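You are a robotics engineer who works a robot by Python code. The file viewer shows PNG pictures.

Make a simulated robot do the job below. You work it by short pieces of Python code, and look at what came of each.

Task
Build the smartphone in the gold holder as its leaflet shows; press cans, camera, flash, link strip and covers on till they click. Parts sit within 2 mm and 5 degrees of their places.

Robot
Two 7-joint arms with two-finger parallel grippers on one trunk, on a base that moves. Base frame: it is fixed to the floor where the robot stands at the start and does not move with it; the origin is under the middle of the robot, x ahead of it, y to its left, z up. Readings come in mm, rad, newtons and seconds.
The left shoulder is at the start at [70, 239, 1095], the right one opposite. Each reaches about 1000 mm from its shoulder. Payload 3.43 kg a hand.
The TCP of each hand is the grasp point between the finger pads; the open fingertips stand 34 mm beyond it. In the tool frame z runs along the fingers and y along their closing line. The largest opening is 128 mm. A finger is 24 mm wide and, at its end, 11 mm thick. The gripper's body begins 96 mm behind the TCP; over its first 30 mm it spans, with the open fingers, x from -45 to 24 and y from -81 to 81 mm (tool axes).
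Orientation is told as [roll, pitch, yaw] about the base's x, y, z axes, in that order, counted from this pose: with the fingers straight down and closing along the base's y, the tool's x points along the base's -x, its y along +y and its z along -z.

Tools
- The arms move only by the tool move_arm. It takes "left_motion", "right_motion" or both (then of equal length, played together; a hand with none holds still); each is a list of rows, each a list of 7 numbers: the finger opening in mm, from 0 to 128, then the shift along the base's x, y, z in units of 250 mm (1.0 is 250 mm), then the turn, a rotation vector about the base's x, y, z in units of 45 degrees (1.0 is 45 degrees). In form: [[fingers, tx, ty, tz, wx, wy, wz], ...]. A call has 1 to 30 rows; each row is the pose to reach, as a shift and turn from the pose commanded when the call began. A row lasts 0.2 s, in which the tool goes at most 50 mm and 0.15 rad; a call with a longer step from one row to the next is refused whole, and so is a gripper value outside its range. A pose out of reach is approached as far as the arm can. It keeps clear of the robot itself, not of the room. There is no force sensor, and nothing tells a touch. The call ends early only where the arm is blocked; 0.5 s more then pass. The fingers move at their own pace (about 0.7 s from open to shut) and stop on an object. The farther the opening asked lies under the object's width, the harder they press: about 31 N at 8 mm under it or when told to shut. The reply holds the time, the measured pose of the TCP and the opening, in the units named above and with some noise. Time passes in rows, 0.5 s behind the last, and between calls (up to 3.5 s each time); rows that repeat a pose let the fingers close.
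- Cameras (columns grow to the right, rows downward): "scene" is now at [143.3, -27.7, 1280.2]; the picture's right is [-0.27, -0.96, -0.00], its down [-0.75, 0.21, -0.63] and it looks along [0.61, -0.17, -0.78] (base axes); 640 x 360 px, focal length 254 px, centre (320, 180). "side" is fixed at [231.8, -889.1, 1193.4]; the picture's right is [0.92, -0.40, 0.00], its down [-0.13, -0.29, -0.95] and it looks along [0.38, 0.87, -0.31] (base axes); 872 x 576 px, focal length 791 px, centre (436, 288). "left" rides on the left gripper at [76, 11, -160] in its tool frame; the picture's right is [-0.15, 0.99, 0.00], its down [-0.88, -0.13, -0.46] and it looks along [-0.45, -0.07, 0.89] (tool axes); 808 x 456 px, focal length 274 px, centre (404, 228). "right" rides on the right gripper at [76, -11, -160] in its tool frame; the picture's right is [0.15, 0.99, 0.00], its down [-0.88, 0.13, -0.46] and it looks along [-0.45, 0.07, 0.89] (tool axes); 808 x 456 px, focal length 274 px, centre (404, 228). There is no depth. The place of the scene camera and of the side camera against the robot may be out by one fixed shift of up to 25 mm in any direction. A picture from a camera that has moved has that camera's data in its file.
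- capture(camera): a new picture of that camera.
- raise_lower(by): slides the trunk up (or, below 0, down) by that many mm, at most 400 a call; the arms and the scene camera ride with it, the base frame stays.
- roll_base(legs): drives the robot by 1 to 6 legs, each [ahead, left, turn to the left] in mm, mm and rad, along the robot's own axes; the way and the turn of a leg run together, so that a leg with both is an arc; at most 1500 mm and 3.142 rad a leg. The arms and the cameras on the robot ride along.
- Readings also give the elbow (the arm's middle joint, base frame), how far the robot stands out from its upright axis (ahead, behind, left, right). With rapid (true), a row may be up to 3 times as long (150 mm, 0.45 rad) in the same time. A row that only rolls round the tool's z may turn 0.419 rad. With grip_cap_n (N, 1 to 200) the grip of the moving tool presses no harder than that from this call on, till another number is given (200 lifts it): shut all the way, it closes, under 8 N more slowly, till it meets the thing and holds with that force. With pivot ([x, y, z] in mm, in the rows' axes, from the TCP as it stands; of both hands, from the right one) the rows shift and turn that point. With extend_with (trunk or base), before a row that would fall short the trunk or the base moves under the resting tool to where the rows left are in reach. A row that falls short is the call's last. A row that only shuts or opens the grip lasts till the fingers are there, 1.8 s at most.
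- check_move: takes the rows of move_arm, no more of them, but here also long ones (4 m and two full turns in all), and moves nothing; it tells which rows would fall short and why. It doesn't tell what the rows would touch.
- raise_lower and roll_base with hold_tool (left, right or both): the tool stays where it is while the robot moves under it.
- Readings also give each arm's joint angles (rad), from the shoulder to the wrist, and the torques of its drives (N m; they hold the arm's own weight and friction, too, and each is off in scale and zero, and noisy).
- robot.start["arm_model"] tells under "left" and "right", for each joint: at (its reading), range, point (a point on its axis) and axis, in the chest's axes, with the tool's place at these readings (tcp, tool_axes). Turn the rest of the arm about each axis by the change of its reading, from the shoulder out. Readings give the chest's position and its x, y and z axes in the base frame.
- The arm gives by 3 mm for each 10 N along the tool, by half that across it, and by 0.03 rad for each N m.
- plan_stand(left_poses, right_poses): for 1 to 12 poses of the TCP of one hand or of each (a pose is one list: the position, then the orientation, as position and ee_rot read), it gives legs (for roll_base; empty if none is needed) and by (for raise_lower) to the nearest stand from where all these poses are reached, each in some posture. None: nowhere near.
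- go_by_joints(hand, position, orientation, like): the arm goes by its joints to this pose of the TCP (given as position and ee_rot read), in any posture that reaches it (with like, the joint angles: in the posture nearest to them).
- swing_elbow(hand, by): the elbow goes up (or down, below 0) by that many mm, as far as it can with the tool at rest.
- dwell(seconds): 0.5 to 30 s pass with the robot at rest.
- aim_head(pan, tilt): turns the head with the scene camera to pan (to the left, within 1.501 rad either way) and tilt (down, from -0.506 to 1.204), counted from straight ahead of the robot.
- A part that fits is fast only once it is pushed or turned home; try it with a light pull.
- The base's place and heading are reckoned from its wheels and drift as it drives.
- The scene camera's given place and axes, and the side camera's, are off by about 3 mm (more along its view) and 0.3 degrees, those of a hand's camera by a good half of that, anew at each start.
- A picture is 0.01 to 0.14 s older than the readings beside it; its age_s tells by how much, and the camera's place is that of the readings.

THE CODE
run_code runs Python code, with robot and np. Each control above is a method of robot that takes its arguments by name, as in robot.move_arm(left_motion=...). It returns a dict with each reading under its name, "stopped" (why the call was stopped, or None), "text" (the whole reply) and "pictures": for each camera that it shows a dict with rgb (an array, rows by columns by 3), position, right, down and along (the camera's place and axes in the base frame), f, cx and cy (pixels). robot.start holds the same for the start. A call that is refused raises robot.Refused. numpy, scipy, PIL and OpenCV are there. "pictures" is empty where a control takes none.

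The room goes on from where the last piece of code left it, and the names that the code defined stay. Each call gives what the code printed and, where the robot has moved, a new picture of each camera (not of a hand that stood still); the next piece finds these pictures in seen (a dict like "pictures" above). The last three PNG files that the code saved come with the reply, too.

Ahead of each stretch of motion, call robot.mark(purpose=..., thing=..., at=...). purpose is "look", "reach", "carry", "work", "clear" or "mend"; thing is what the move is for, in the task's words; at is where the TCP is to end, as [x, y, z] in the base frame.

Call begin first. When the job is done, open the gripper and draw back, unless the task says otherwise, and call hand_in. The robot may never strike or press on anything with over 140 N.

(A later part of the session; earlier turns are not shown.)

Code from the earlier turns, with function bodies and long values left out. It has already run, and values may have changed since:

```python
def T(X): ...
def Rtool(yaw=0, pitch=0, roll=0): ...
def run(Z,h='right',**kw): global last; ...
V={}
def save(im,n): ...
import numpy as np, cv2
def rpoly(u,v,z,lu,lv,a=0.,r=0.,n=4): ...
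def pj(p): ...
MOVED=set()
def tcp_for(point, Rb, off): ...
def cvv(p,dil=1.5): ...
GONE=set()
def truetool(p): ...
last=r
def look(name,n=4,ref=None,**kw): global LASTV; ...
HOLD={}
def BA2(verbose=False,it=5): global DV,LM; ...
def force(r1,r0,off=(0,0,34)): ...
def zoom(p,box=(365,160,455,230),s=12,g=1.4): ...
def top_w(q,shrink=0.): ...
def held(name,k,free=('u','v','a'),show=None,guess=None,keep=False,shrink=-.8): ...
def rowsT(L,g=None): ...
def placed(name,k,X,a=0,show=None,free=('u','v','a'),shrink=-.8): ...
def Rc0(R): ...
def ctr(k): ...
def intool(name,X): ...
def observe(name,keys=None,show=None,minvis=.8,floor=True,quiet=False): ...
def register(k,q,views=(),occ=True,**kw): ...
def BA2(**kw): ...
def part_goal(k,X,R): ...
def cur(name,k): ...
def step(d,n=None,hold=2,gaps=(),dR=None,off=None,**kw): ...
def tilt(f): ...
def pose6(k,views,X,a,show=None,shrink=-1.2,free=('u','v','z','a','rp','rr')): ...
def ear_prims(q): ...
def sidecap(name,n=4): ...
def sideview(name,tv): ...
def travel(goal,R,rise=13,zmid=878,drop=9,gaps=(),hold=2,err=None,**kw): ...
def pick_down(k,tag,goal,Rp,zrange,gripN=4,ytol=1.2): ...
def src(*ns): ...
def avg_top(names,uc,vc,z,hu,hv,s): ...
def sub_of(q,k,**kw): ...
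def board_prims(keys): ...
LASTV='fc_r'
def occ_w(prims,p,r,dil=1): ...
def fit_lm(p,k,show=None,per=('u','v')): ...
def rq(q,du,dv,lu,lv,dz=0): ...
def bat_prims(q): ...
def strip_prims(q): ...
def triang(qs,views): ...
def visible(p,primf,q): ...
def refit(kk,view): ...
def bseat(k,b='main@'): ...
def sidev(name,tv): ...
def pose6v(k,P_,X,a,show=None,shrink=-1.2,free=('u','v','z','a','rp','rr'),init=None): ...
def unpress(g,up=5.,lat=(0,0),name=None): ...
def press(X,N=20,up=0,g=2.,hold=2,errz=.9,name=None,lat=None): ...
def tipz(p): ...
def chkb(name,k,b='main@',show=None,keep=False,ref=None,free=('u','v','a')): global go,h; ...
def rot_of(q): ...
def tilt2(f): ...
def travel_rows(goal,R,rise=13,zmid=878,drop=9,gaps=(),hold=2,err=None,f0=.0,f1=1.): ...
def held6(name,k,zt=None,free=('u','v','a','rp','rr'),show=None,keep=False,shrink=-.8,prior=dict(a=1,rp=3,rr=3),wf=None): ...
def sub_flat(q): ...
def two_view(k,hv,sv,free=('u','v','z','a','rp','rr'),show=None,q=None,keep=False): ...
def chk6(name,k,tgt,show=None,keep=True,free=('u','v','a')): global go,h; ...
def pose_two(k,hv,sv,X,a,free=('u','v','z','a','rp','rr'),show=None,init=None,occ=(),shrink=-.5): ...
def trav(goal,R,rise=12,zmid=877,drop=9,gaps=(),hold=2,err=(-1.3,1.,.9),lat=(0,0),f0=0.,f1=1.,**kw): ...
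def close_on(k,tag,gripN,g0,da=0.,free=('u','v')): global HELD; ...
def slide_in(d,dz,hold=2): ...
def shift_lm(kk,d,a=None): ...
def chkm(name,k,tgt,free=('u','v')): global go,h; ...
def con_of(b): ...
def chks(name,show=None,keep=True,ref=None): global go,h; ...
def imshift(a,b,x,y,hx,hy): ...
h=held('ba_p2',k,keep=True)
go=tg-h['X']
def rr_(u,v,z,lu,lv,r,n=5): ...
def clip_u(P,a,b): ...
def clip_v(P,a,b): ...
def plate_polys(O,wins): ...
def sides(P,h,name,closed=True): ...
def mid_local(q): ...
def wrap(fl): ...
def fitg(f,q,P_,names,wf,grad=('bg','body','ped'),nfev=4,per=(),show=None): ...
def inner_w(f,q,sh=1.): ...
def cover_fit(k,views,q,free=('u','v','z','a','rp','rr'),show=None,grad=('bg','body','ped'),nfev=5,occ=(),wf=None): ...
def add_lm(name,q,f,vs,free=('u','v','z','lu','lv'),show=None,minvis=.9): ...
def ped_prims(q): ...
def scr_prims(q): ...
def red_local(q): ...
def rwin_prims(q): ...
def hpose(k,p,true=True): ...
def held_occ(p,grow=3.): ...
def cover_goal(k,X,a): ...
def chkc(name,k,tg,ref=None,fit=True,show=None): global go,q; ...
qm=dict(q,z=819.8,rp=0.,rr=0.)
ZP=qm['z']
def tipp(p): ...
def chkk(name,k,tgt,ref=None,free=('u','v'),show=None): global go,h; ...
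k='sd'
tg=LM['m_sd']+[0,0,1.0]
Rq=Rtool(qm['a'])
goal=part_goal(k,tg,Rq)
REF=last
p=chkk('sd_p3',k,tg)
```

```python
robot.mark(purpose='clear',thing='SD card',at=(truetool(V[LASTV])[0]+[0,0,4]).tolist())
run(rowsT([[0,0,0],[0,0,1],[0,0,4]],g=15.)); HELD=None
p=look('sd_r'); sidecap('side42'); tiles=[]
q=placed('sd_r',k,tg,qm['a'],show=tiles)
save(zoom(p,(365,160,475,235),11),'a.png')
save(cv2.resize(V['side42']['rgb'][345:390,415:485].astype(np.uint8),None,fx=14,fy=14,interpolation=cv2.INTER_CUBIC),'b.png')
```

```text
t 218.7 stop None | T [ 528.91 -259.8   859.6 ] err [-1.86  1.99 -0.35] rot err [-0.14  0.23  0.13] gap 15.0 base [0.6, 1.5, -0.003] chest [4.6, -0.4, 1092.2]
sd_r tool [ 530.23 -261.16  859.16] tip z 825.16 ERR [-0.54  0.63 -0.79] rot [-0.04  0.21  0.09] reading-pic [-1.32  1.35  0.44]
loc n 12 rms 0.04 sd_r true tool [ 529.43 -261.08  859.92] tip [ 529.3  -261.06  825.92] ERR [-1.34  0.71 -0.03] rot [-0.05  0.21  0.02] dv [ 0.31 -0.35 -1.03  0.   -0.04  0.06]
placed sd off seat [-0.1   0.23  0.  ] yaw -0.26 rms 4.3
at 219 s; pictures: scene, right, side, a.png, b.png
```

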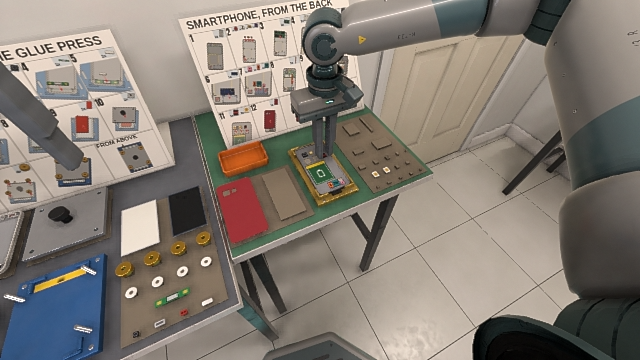

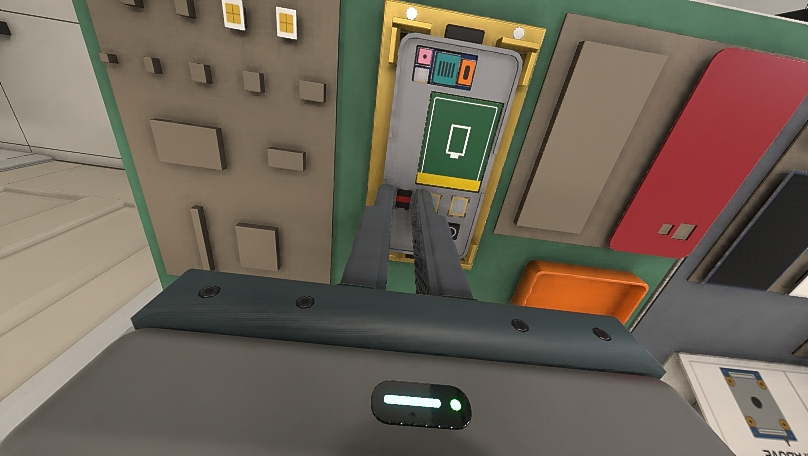

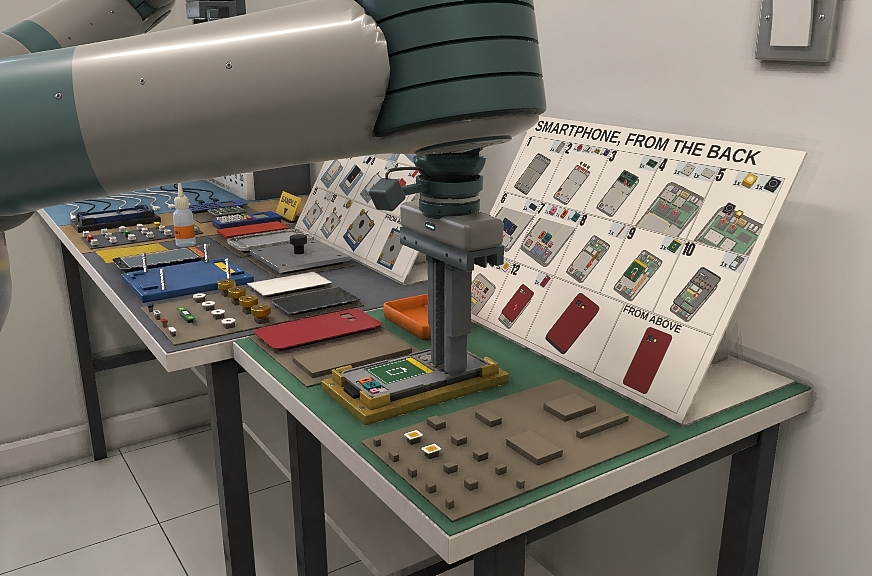

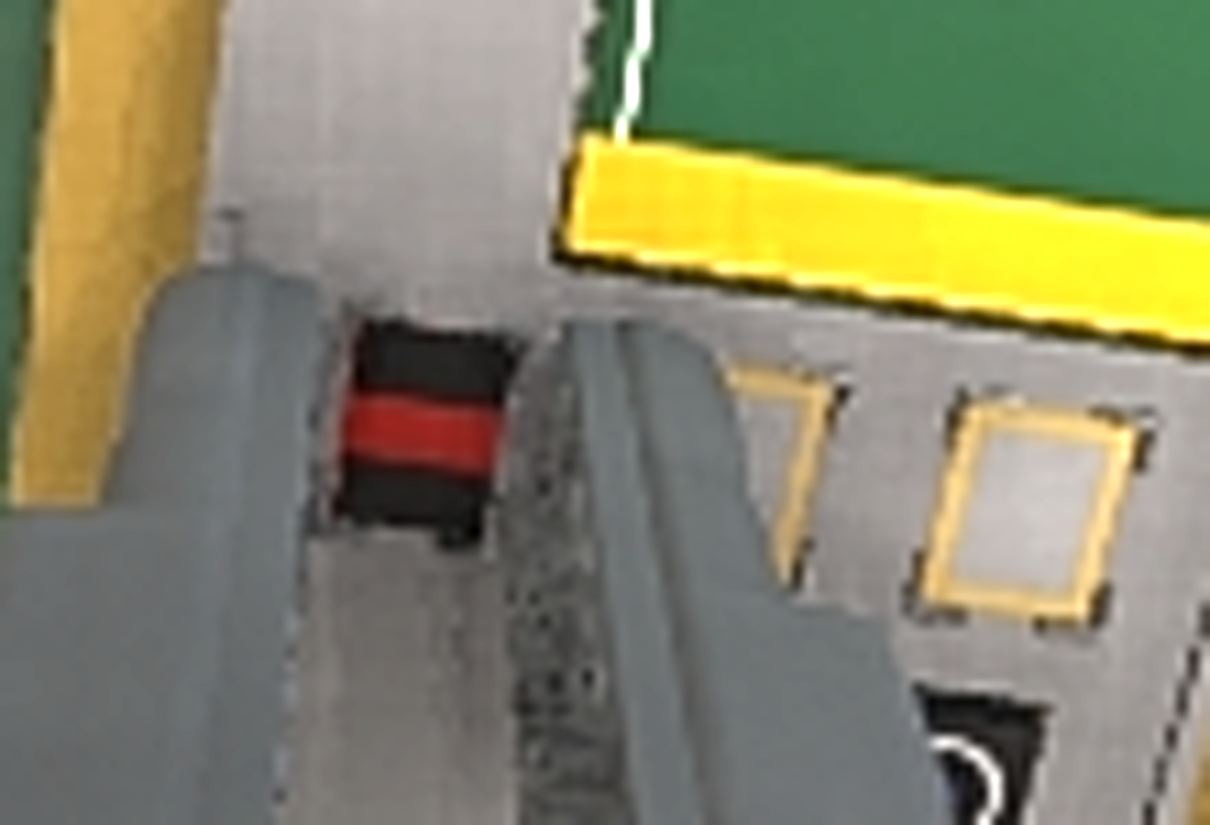

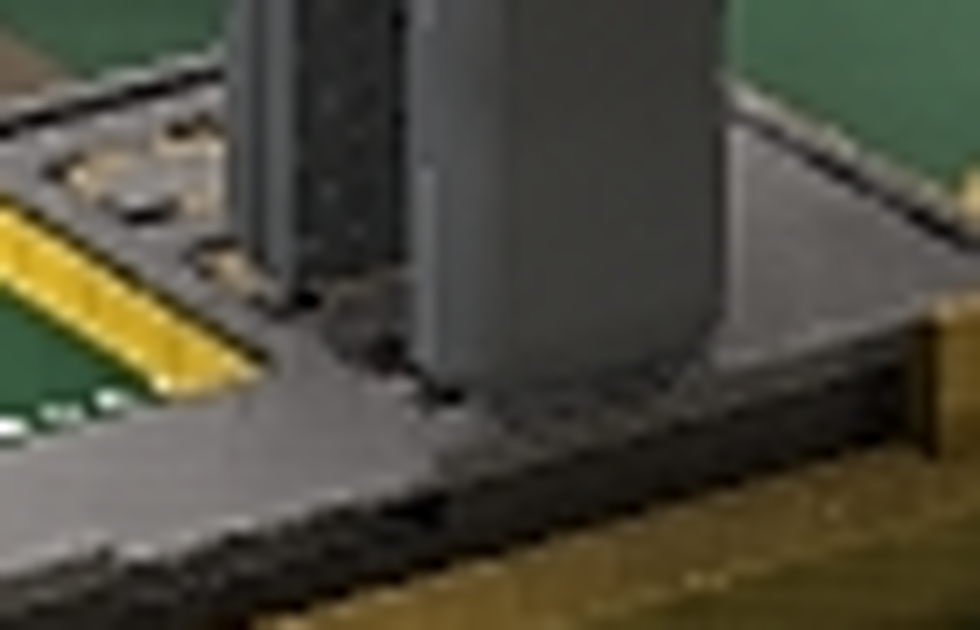

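```python
qsd=q
k='sim1'; Rp=Rtool(0); goal=tcp_for(ctr(k),Rp,[0,0,33.5])
robot.mark(purpose='reach',thing='SIM card',at=goal.tolist())
trav(goal,Rp,rise=6,zmid=870,drop=14,gaps=((1,17.5),),err=(-1.55,.5,1.1))
p=look('s1_d',ref='sd_d'); print('in tool',intool('s1_d',ctr(k)).round(2))
save(zoom(p),'a.png')
```

```text
rows 10
t 220.9 stop None | T [ 428.16 -381.09  844.4 ] err [-2.01  0.18  1.58] rot err [-0.19 -0.11  0.13] gap 17.4 base [0.6, 1.5, -0.003] chest [4.0, 0.7, 1094.2]
s1_d tool [ 428.85 -380.73  845.02] tip z 811.02 ERR [-1.31  0.53  2.2 ] rot [ 0.02 -0.13  0.08] reading-pic [-0.7  -0.36 -0.62]
loc n 7 rms 0.11 s1_d true tool [ 428.57 -380.43  844.3 ] tip [ 428.6  -380.45  810.3 ] ERR [-1.6   0.83  1.48] rot [-0.1  -0.06  0.02] dv [ 0.72 -0.28  0.54  0.09 -0.13 -0.  ]
in tool [-0.01 -0.32 33.88]
at 221 s; pictures: scene, right, side, a.png
```

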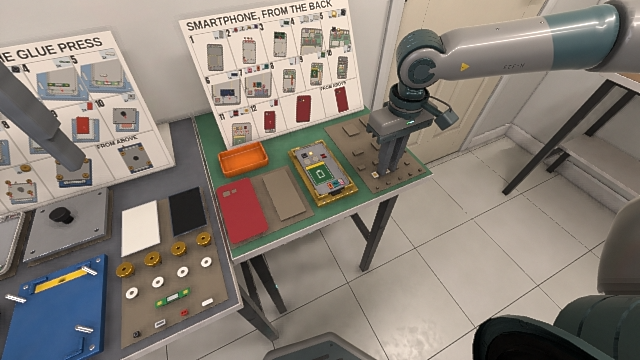

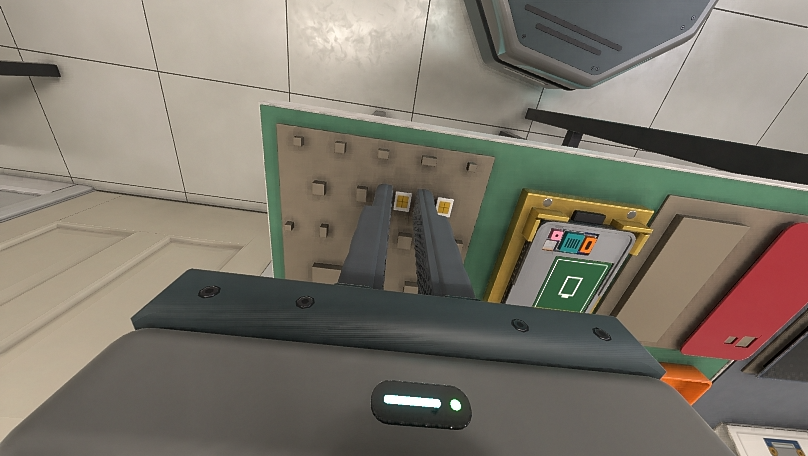

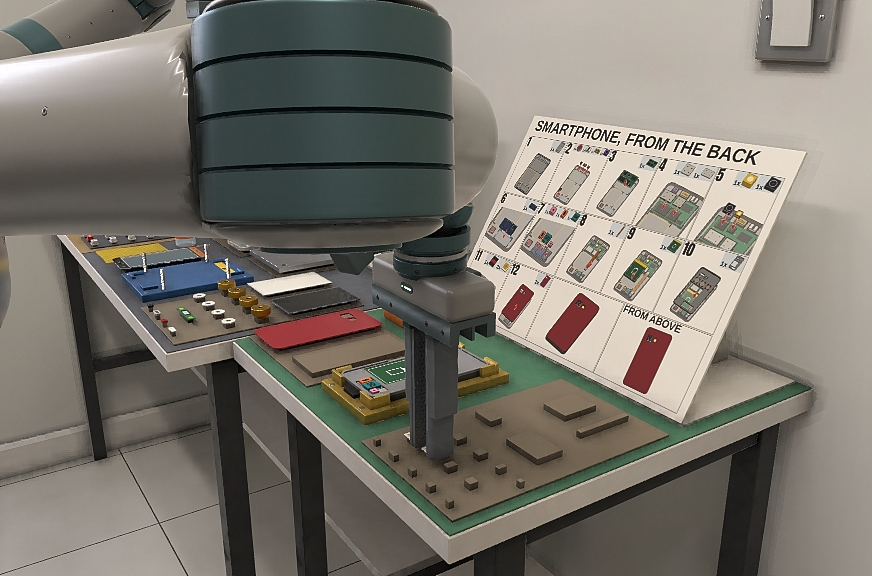

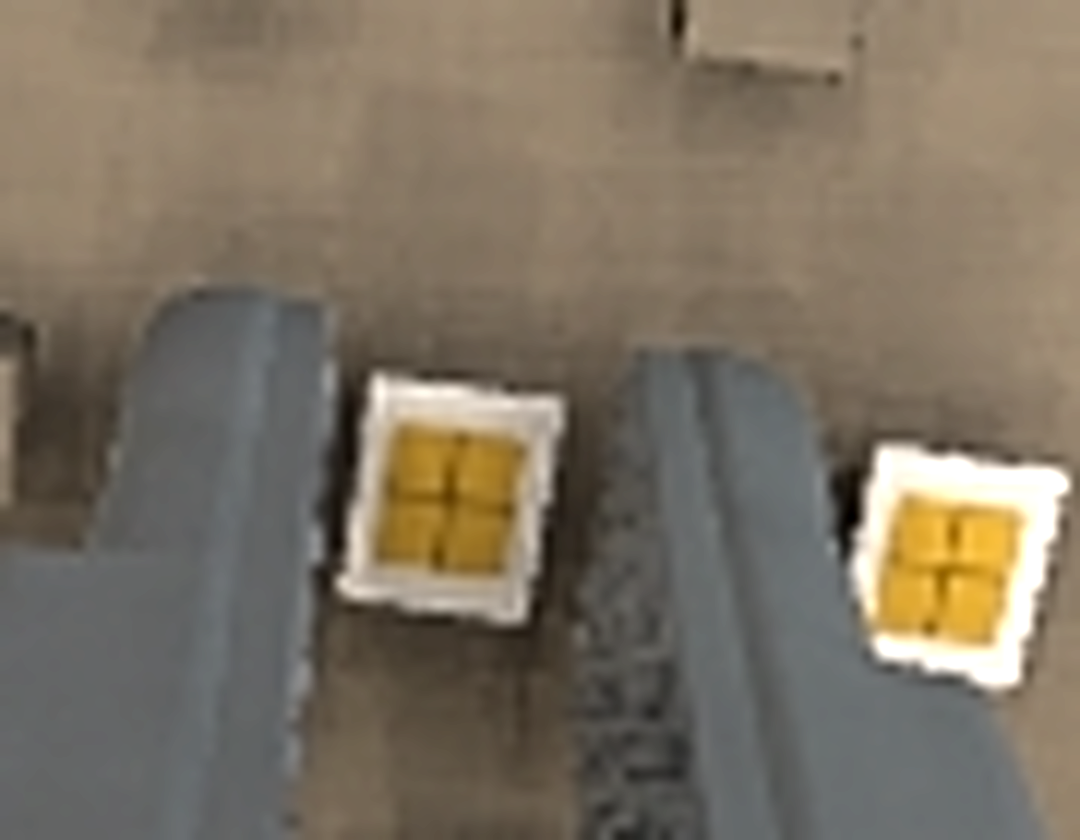

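```python
k='sim1'; tiles=[]
Z=rowsT([[0,-.3,-.5]]*2); Z[1,0]=0; MOVED.add(k); run(Z,grip_cap_n=4)
p=look('s1_g'); g=intool('s1_g',ctr(k)); print('in tool',g.round(2))
HOLD[k]=dict(da=0.); held('s1_g',k,guess=[g[0],0,g[2]],show=tiles,free=('u','v')); HELD=k
save(zoom(p),'a.png')
```

```text
t 221.7 stop None | T [ 428.92 -380.21  841.8 ] err [-1.25  1.36 -0.52] rot err [-0.14 -0.06  0.13] gap 10.6 base [0.6, 1.5, -0.003] chest [4.2, 0.8, 1094.2]
s1_g tool [ 428.53 -380.69  843.34] tip z 809.34 ERR [-1.63  0.88  1.02] rot [0.07 0.1  0.04] reading-pic [ 0.39  0.48 -1.54]
loc n 6 rms 0.05 s1_g true tool [ 429.49 -380.52  843.09] tip [ 429.46 -380.46  809.09] ERR [-0.68  1.04  0.77] rot [0.02 0.04 0.08] dv [ 0.14  0.59  0.66 -0.05 -0.04 -0.06]
in tool [ 0.85 -0.3  32.67]
held sim1 tool off [ 0.38  0.06 32.67] da 0.00 rms 4.8 at [ 429.09 -380.41  810.42] yaw 0.08
at 222 s; pictures: scene, right, side, a.png
```

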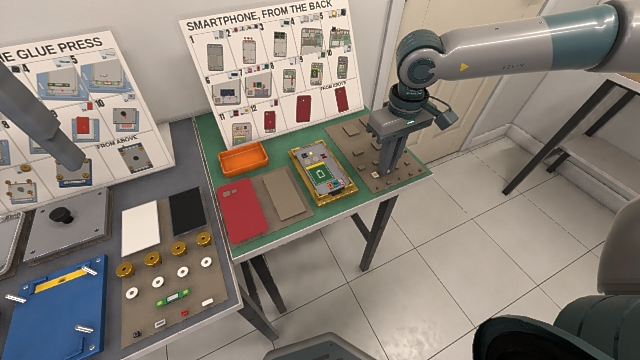

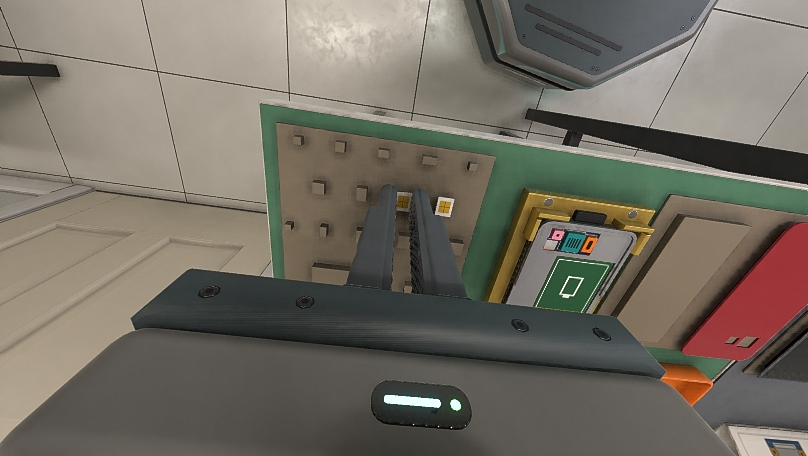

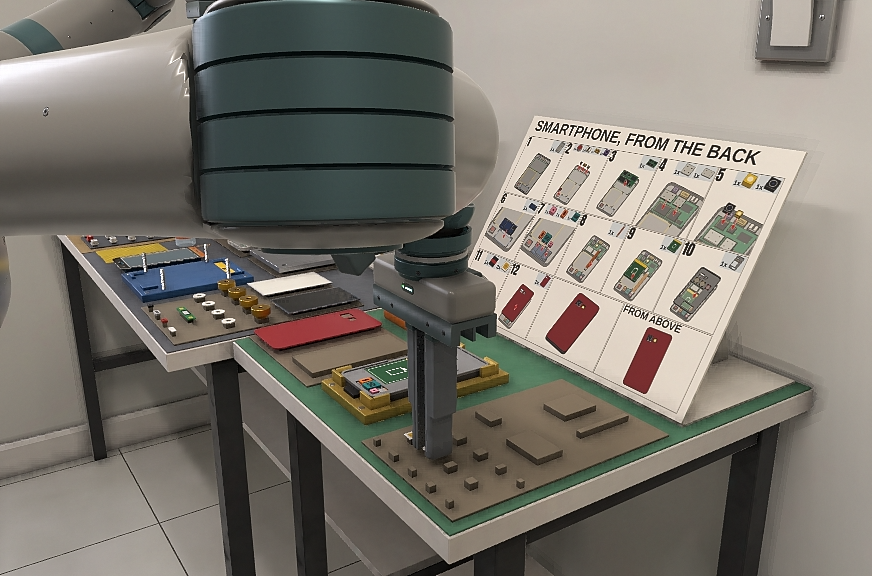

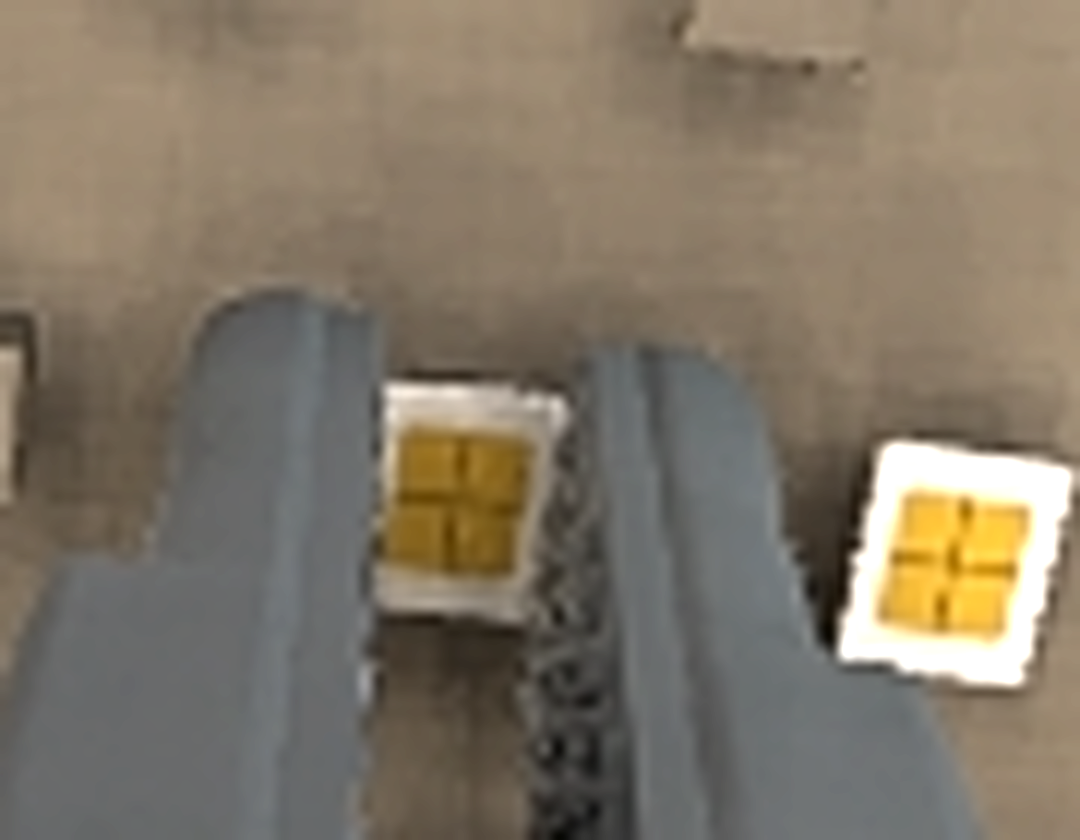

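```python
k='sim1'; tg=LM['m_sim1']+[0,0,1.0]; Rq=Rtool(qm['a']); goal=part_goal(k,tg,Rq); goal[2]=ZP+3.8+35.15
robot.mark(purpose='carry',thing='SIM card',at=(goal-[0,0,2.4]).tolist())
sidecap('side43')
trav(goal,Rq,rise=15,zmid=874,drop=8,err=(-1.2,1.0,.9)); GONE.add('m_sim1'); REF=last
p=chkk('s1_p1',k,tg,ref='sd_r'); sidecap('side44',8)
save(zoom(p,(365,160,475,235),11),'a.png')
ps=cvv(V['side44']); x,y=np.round(pj(ps)(h['X'][None])[0]).astype(int); s_=24; x0,y0=x-22,y-16
im=np.clip(cv2.resize(V['side44']['rgb'][y0:y+14,x0:x+22].astype(np.float32),None,fx=s_,fy=s_,interpolation=cv2.INTER_CUBIC)*1.4,0,255).astype(np.uint8)
P=(pj(ps)(rpoly(*h['X'],15,12,h['a']))-[x0,y0])*s_; im2=im.copy(); cv2.polylines(im2,[np.round(P).astype(np.int32)],True,(255,0,0),1)
save(np.vstack([im,im2]),'b.png')
```

```text
rows 11
t 224.0 stop None | T [ 530.28 -239.74  859.3 ] err [-0.64  0.2   1.45] rot err [-0.19 -0.06  0.18] gap 10.6 base [0.6, 1.5, -0.003] chest [4.1, 2.0, 1092.5]
s1_p1 tool [ 530.4  -239.4   858.54] tip z 824.54 ERR [-0.52  0.54  0.69] rot [-0.04  0.   -0.01] reading-pic [-0.12 -0.34  0.76]
loc n 10 rms 0.07 s1_p1 true tool [ 530.27 -239.12  858.86] tip [ 530.25 -239.12  824.86] ERR [-0.65  0.83  1.01] rot [-0.08  0.03  0.11] dv [ 0.24  0.16 -0.32  0.03  0.02 -0.12]
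held sim1 tool off [ 0.4   0.04 32.67] da 0.00 rms 4.3 at [ 529.87 -239.06  826.19] yaw 0.05
to go [-0.53  0.17 -5.39] tip over plate 3.91 F [0. 0. 0.]
at 224 s; pictures: scene, right, side, a.png, b.png
```

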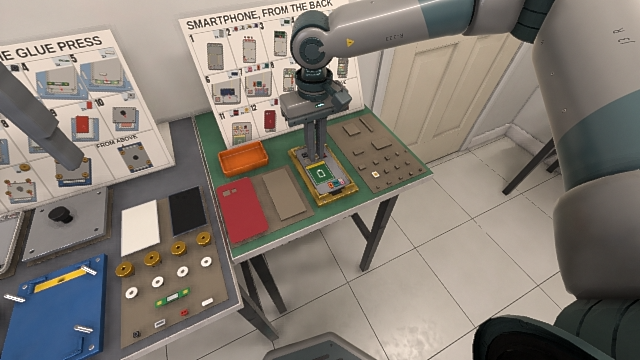

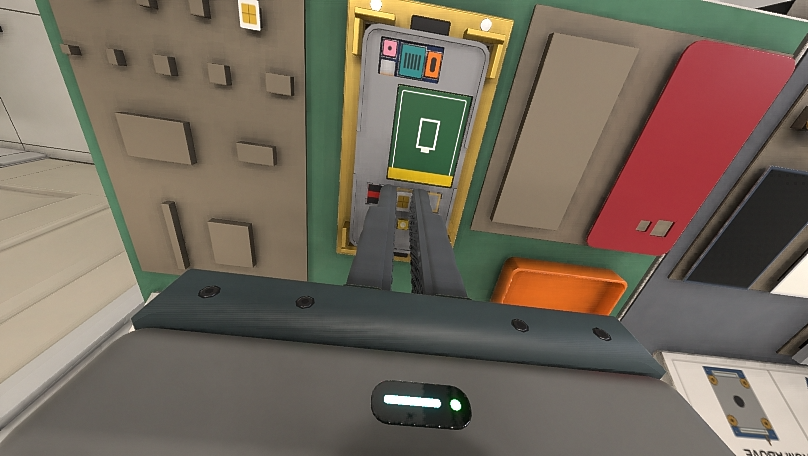

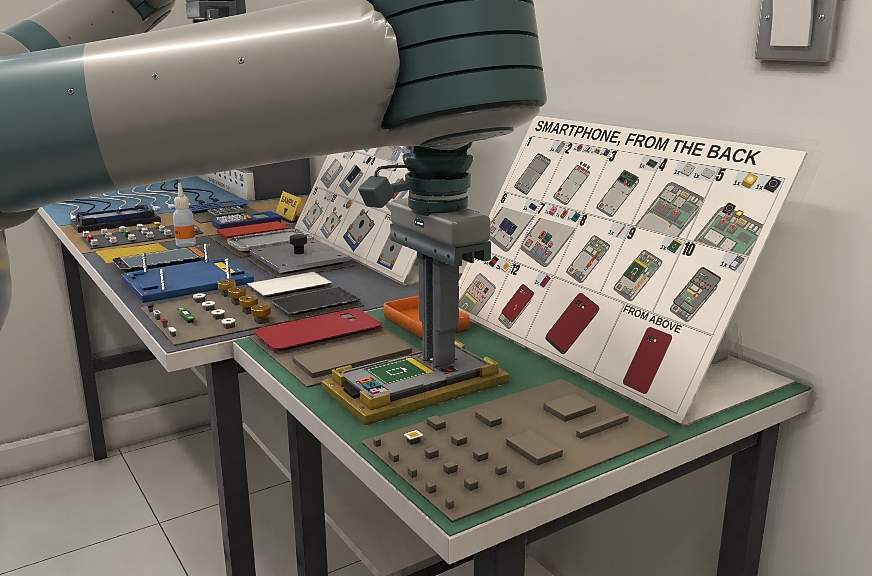

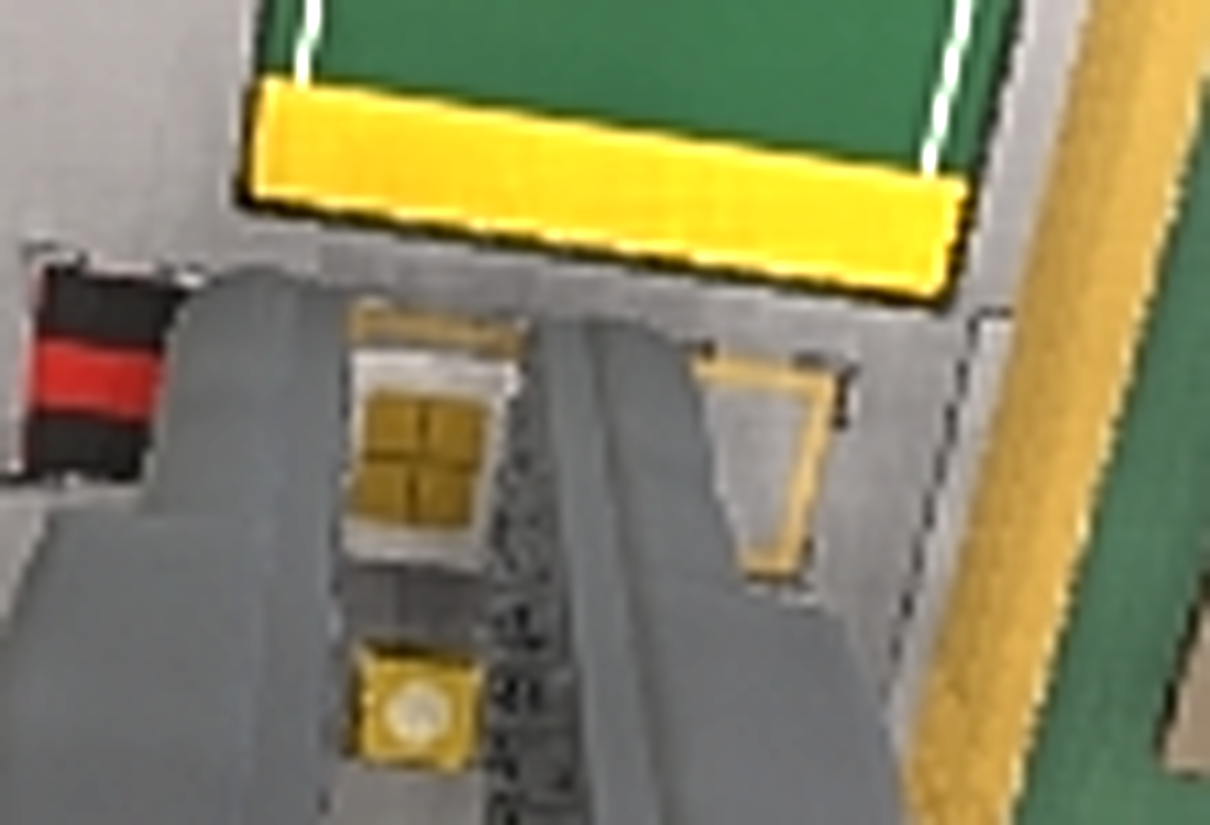

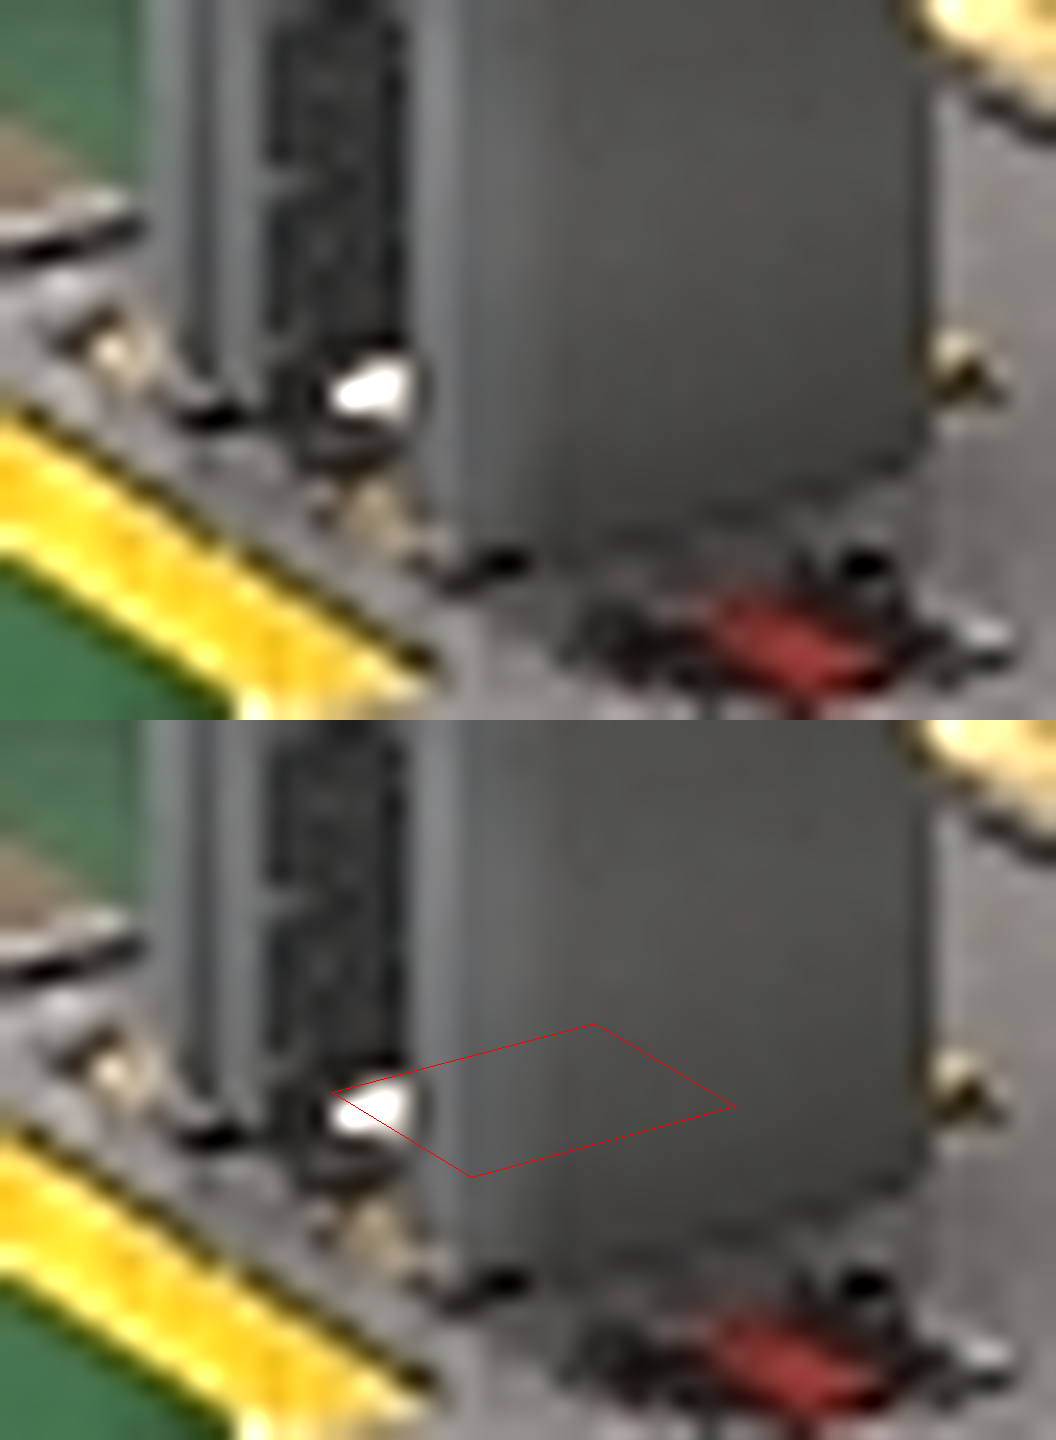

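```python
HOLD[k]['off']=HOLD[k]['off']+[-.07,0,.18]
step([-.15,.1,-2.2],n=1)
p=chkk('s1_p2',k,tg)
save(zoom(p,(365,160,475,235),11),'a.png')
```

```text
step [-0.15  0.1  -2.2 ]
t 224.8 stop None | T [ 530.6 -240.2  856.5] err [-0.17 -0.36  0.85] rot err [-0.14 -0.06  0.18] gap 10.6 base [0.6, 1.5, -0.003] chest [4.1, 1.9, 1092.5]
s1_p2 tool [ 529.66 -239.89  856.47] tip z 822.47 ERR [-1.1  -0.04  0.82] rot [-0.05  0.13  0.22] reading-pic [ 0.94 -0.32  0.03]
loc n 10 rms 0.07 s1_p2 true tool [ 529.67 -239.71  856.38] tip [ 529.63 -239.69  822.38] ERR [-1.1   0.13  0.73] rot [-0.04  0.07  0.11] dv [ 0.31 -0.18  0.09 -0.06 -0.05  0.09]
held sim1 tool off [ 0.35  0.05 32.85] da 0.00 rms 4.2 at [ 529.32 -239.63  823.54] yaw 0.06
to go [ 0.02  0.74 -2.74] tip over plate 1.43 F [-0.4 -0.   0.1]
at 225 s; pictures: scene, side, a.png
```

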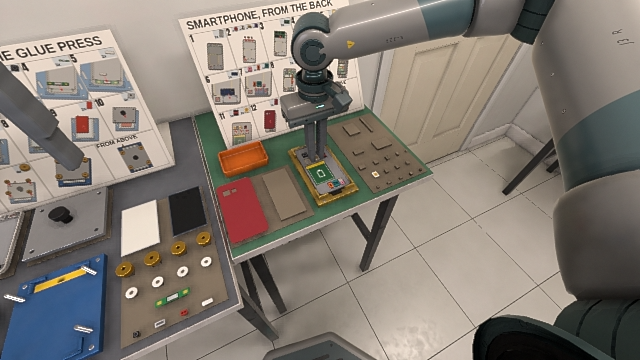

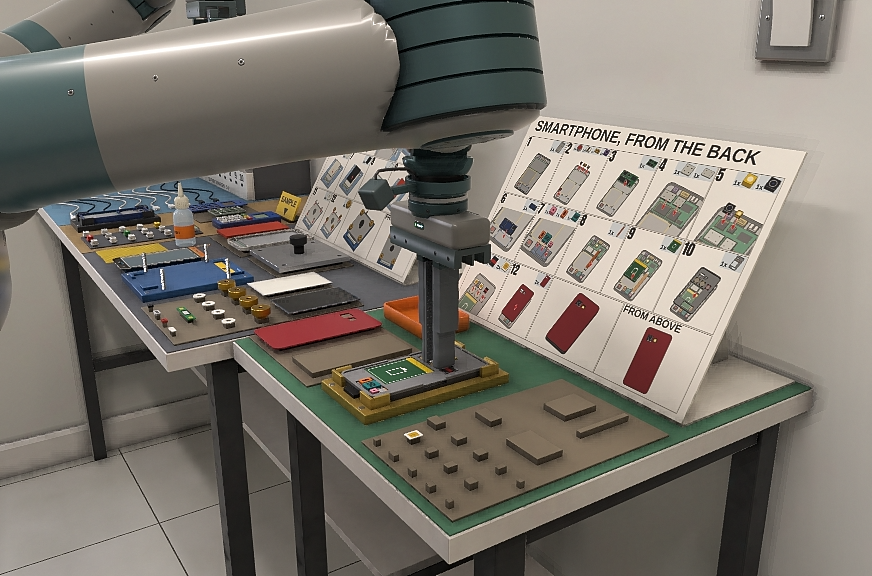

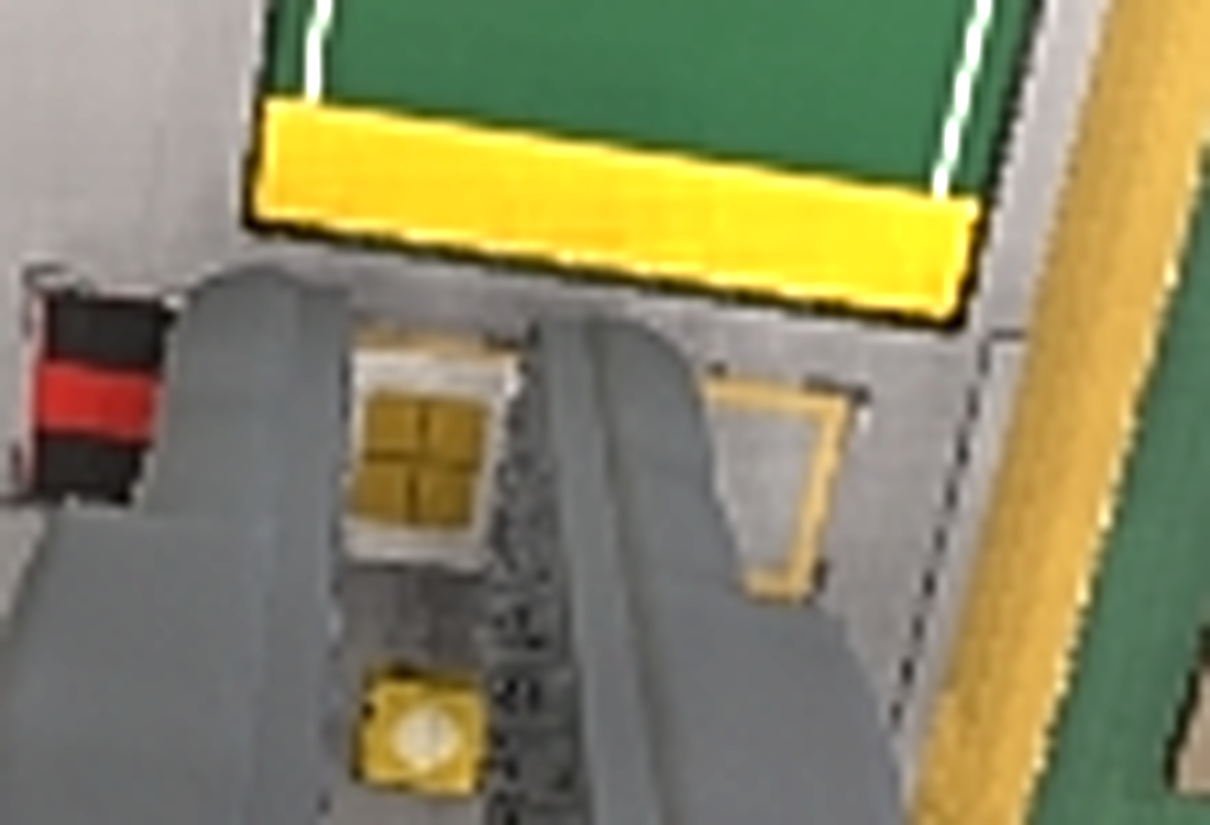

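```python
step([0,.6,0.05],n=1)
p=chkk('s1_p3',k,tg)
```

```text
step [0.   0.6  0.05]
t 225.4 stop None | T [ 529.97 -238.57  855.4 ] err [-0.79  0.67 -0.3 ] rot err [-0.19 -0.06  0.18] gap 10.6 base [0.6, 1.5, -0.003] chest [4.1, 1.9, 1092.5]
s1_p3 tool [ 529.94 -238.21  857.21] tip z 823.21 ERR [-0.83  1.03  1.51] rot [-0.08  0.02  0.07] reading-pic [ 0.03 -0.36 -1.81]
loc n 10 rms 0.07 s1_p3 true tool [ 529.65 -238.85  856.55] tip [ 529.64 -238.84  822.55] ERR [-1.11  0.4   0.85] rot [-0.07  0.03  0.11] dv [-0.67 -0.6   0.42  0.01  0.03 -0.03]
held sim1 tool off [ 0.34  0.06 32.85] da 0.00 rms 4.5 at [ 529.33 -238.78  823.71] yaw 0.05
to go [ 0.01 -0.1  -2.91] tip over plate 1.60 F [-0.2  0.4  0.2]
at 225 s; pictures: scene, side
```

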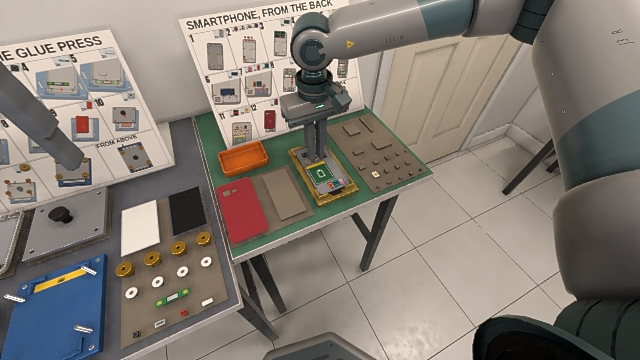

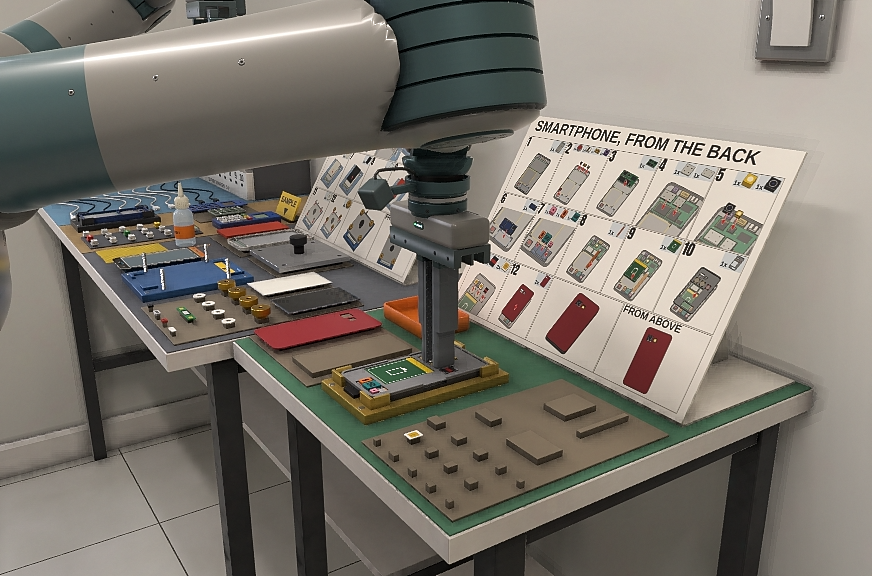

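```python
robot.mark(purpose='clear',thing='SIM card',at=(truetool(V[LASTV])[0]+[0,0,4]).tolist())
run(rowsT([[0,0,0],[0,0,1],[0,0,4]],g=16.)); HELD=None
p=look('s1_r'); sidecap('side45'); tiles=[]
q=placed('s1_r',k,tg,qm['a'],show=tiles); qs1=q
save(zoom(p,(365,160,475,235),11),'a.png')
save(cv2.resize(V['side45']['rgb'][345:390,410:480].astype(np.uint8),None,fx=14,fy=14,interpolation=cv2.INTER_CUBIC),'b.png')
```

```text
t 226.7 stop None | T [ 528.78 -239.58  860.4 ] err [-1.99 -0.34  0.7 ] rot err [-0.14  0.11  0.13] gap 15.9 base [0.6, 1.5, -0.003] chest [4.1, 1.9, 1092.5]
s1_r tool [ 529.13 -236.76  860.33] tip z 826.33 ERR [-1.64  2.48  0.63] rot [0.   0.09 0.07] reading-pic [-0.35 -2.82  0.07]
loc n 11 rms 0.07 s1_r true tool [ 529.37 -238.35  859.85] tip [ 529.32 -238.34  825.85] ERR [-1.4   0.89  0.15] rot [-0.07  0.09  0.11] dv [-1.47 -0.19  0.43  0.01 -0.04 -0.07]
placed sim1 off seat [-0.12  0.01  0.  ] yaw -0.58 rms 8.5
at 227 s; pictures: scene, right, side, a.png, b.png
```

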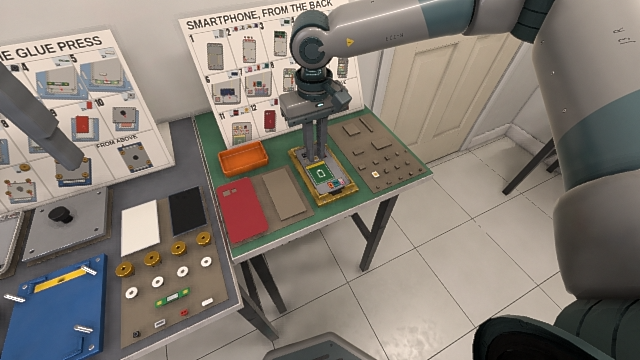

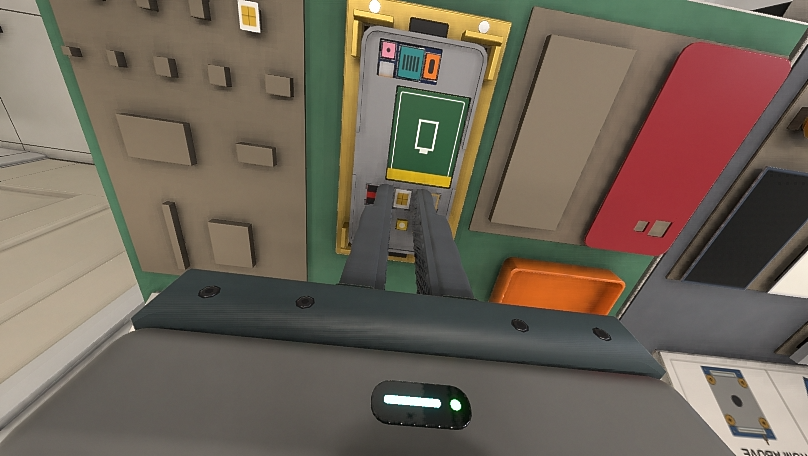

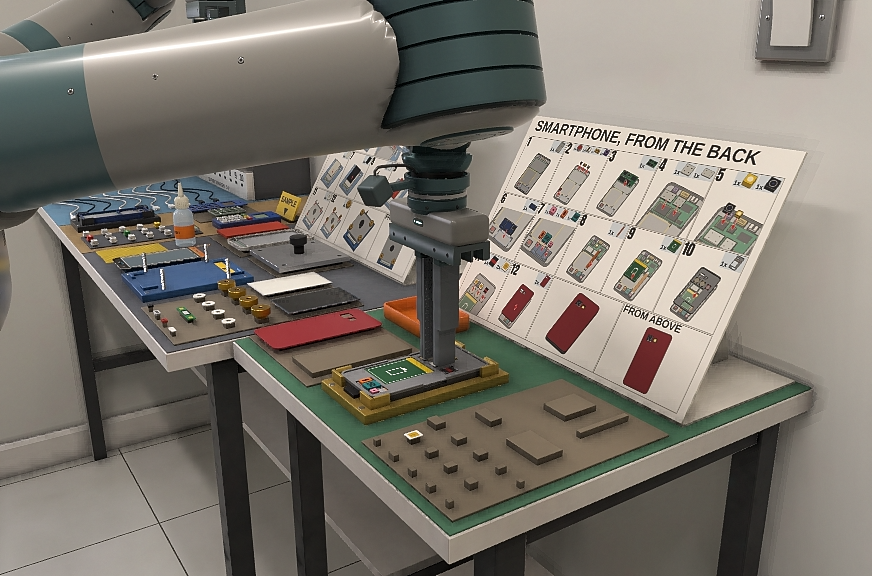

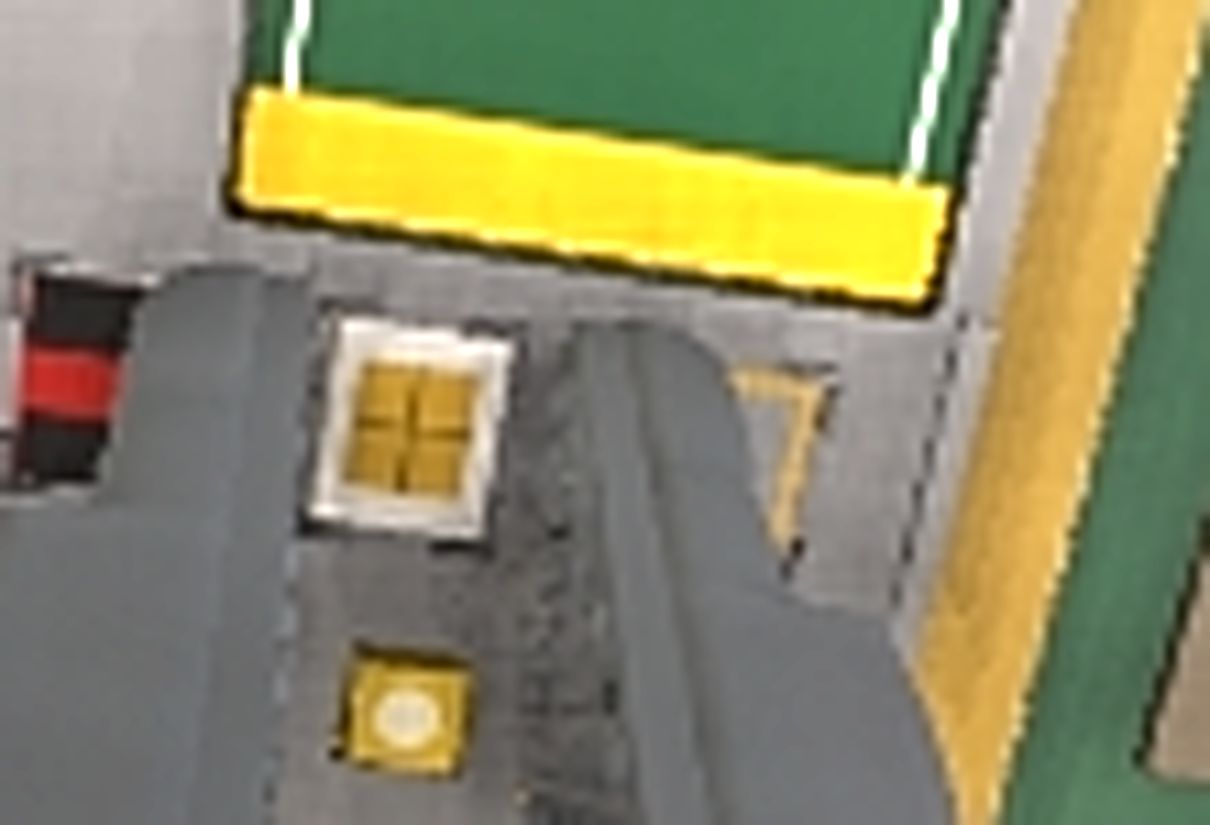

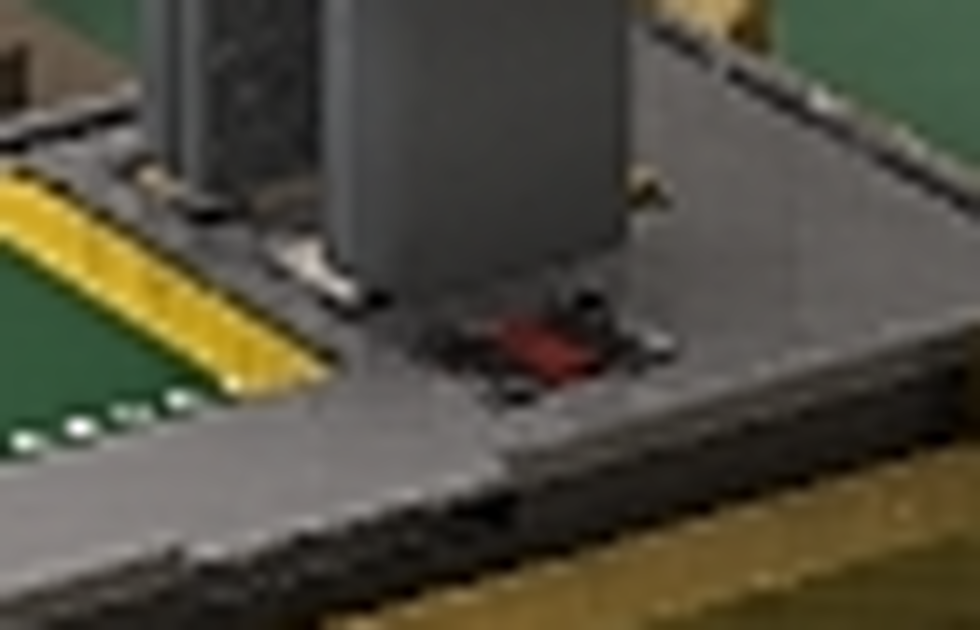

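```python
k='sim2'; Rp=Rtool(0); goal=tcp_for(ctr(k),Rp,[0,0,33.5])
robot.mark(purpose='reach',thing='SIM card',at=goal.tolist())
trav(goal,Rp,rise=6,zmid=870,drop=14,gaps=((1,19.),),err=(-1.5,.8,1.3))
p=look('s2_d',ref='s1_d'); g0=intool('s2_d',ctr(k)); print('in tool',g0.round(2))
save(zoom(p),'a.png')
```

```text
rows 9
t 228.6 stop None | T [ 428.43 -349.26  843.3 ] err [-1.72  0.32  0.67] rot err [-0.02 -0.    0.07] gap 18.8 base [0.6, 1.5, -0.003] chest [3.4, 0.0, 1094.7]
s2_d tool [ 427.73 -349.67  843.5 ] tip z 809.50 ERR [-2.42 -0.09  0.87] rot [ 0.07 -0.02 -0.07] reading-pic [ 0.7   0.41 -0.2 ]
loc n 8 rms 0.08 s2_d true tool [ 428.7  -349.99  843.33] tip [ 428.72 -349.96  809.33] ERR [-1.44 -0.41  0.7 ] rot [-0.02 -0.04  0.04] dv [-0.36  0.74  0.57  0.   -0.03 -0.14]
in tool [ 0.08  1.17 32.9 ]
at 229 s; pictures: scene, right, side, a.png
```

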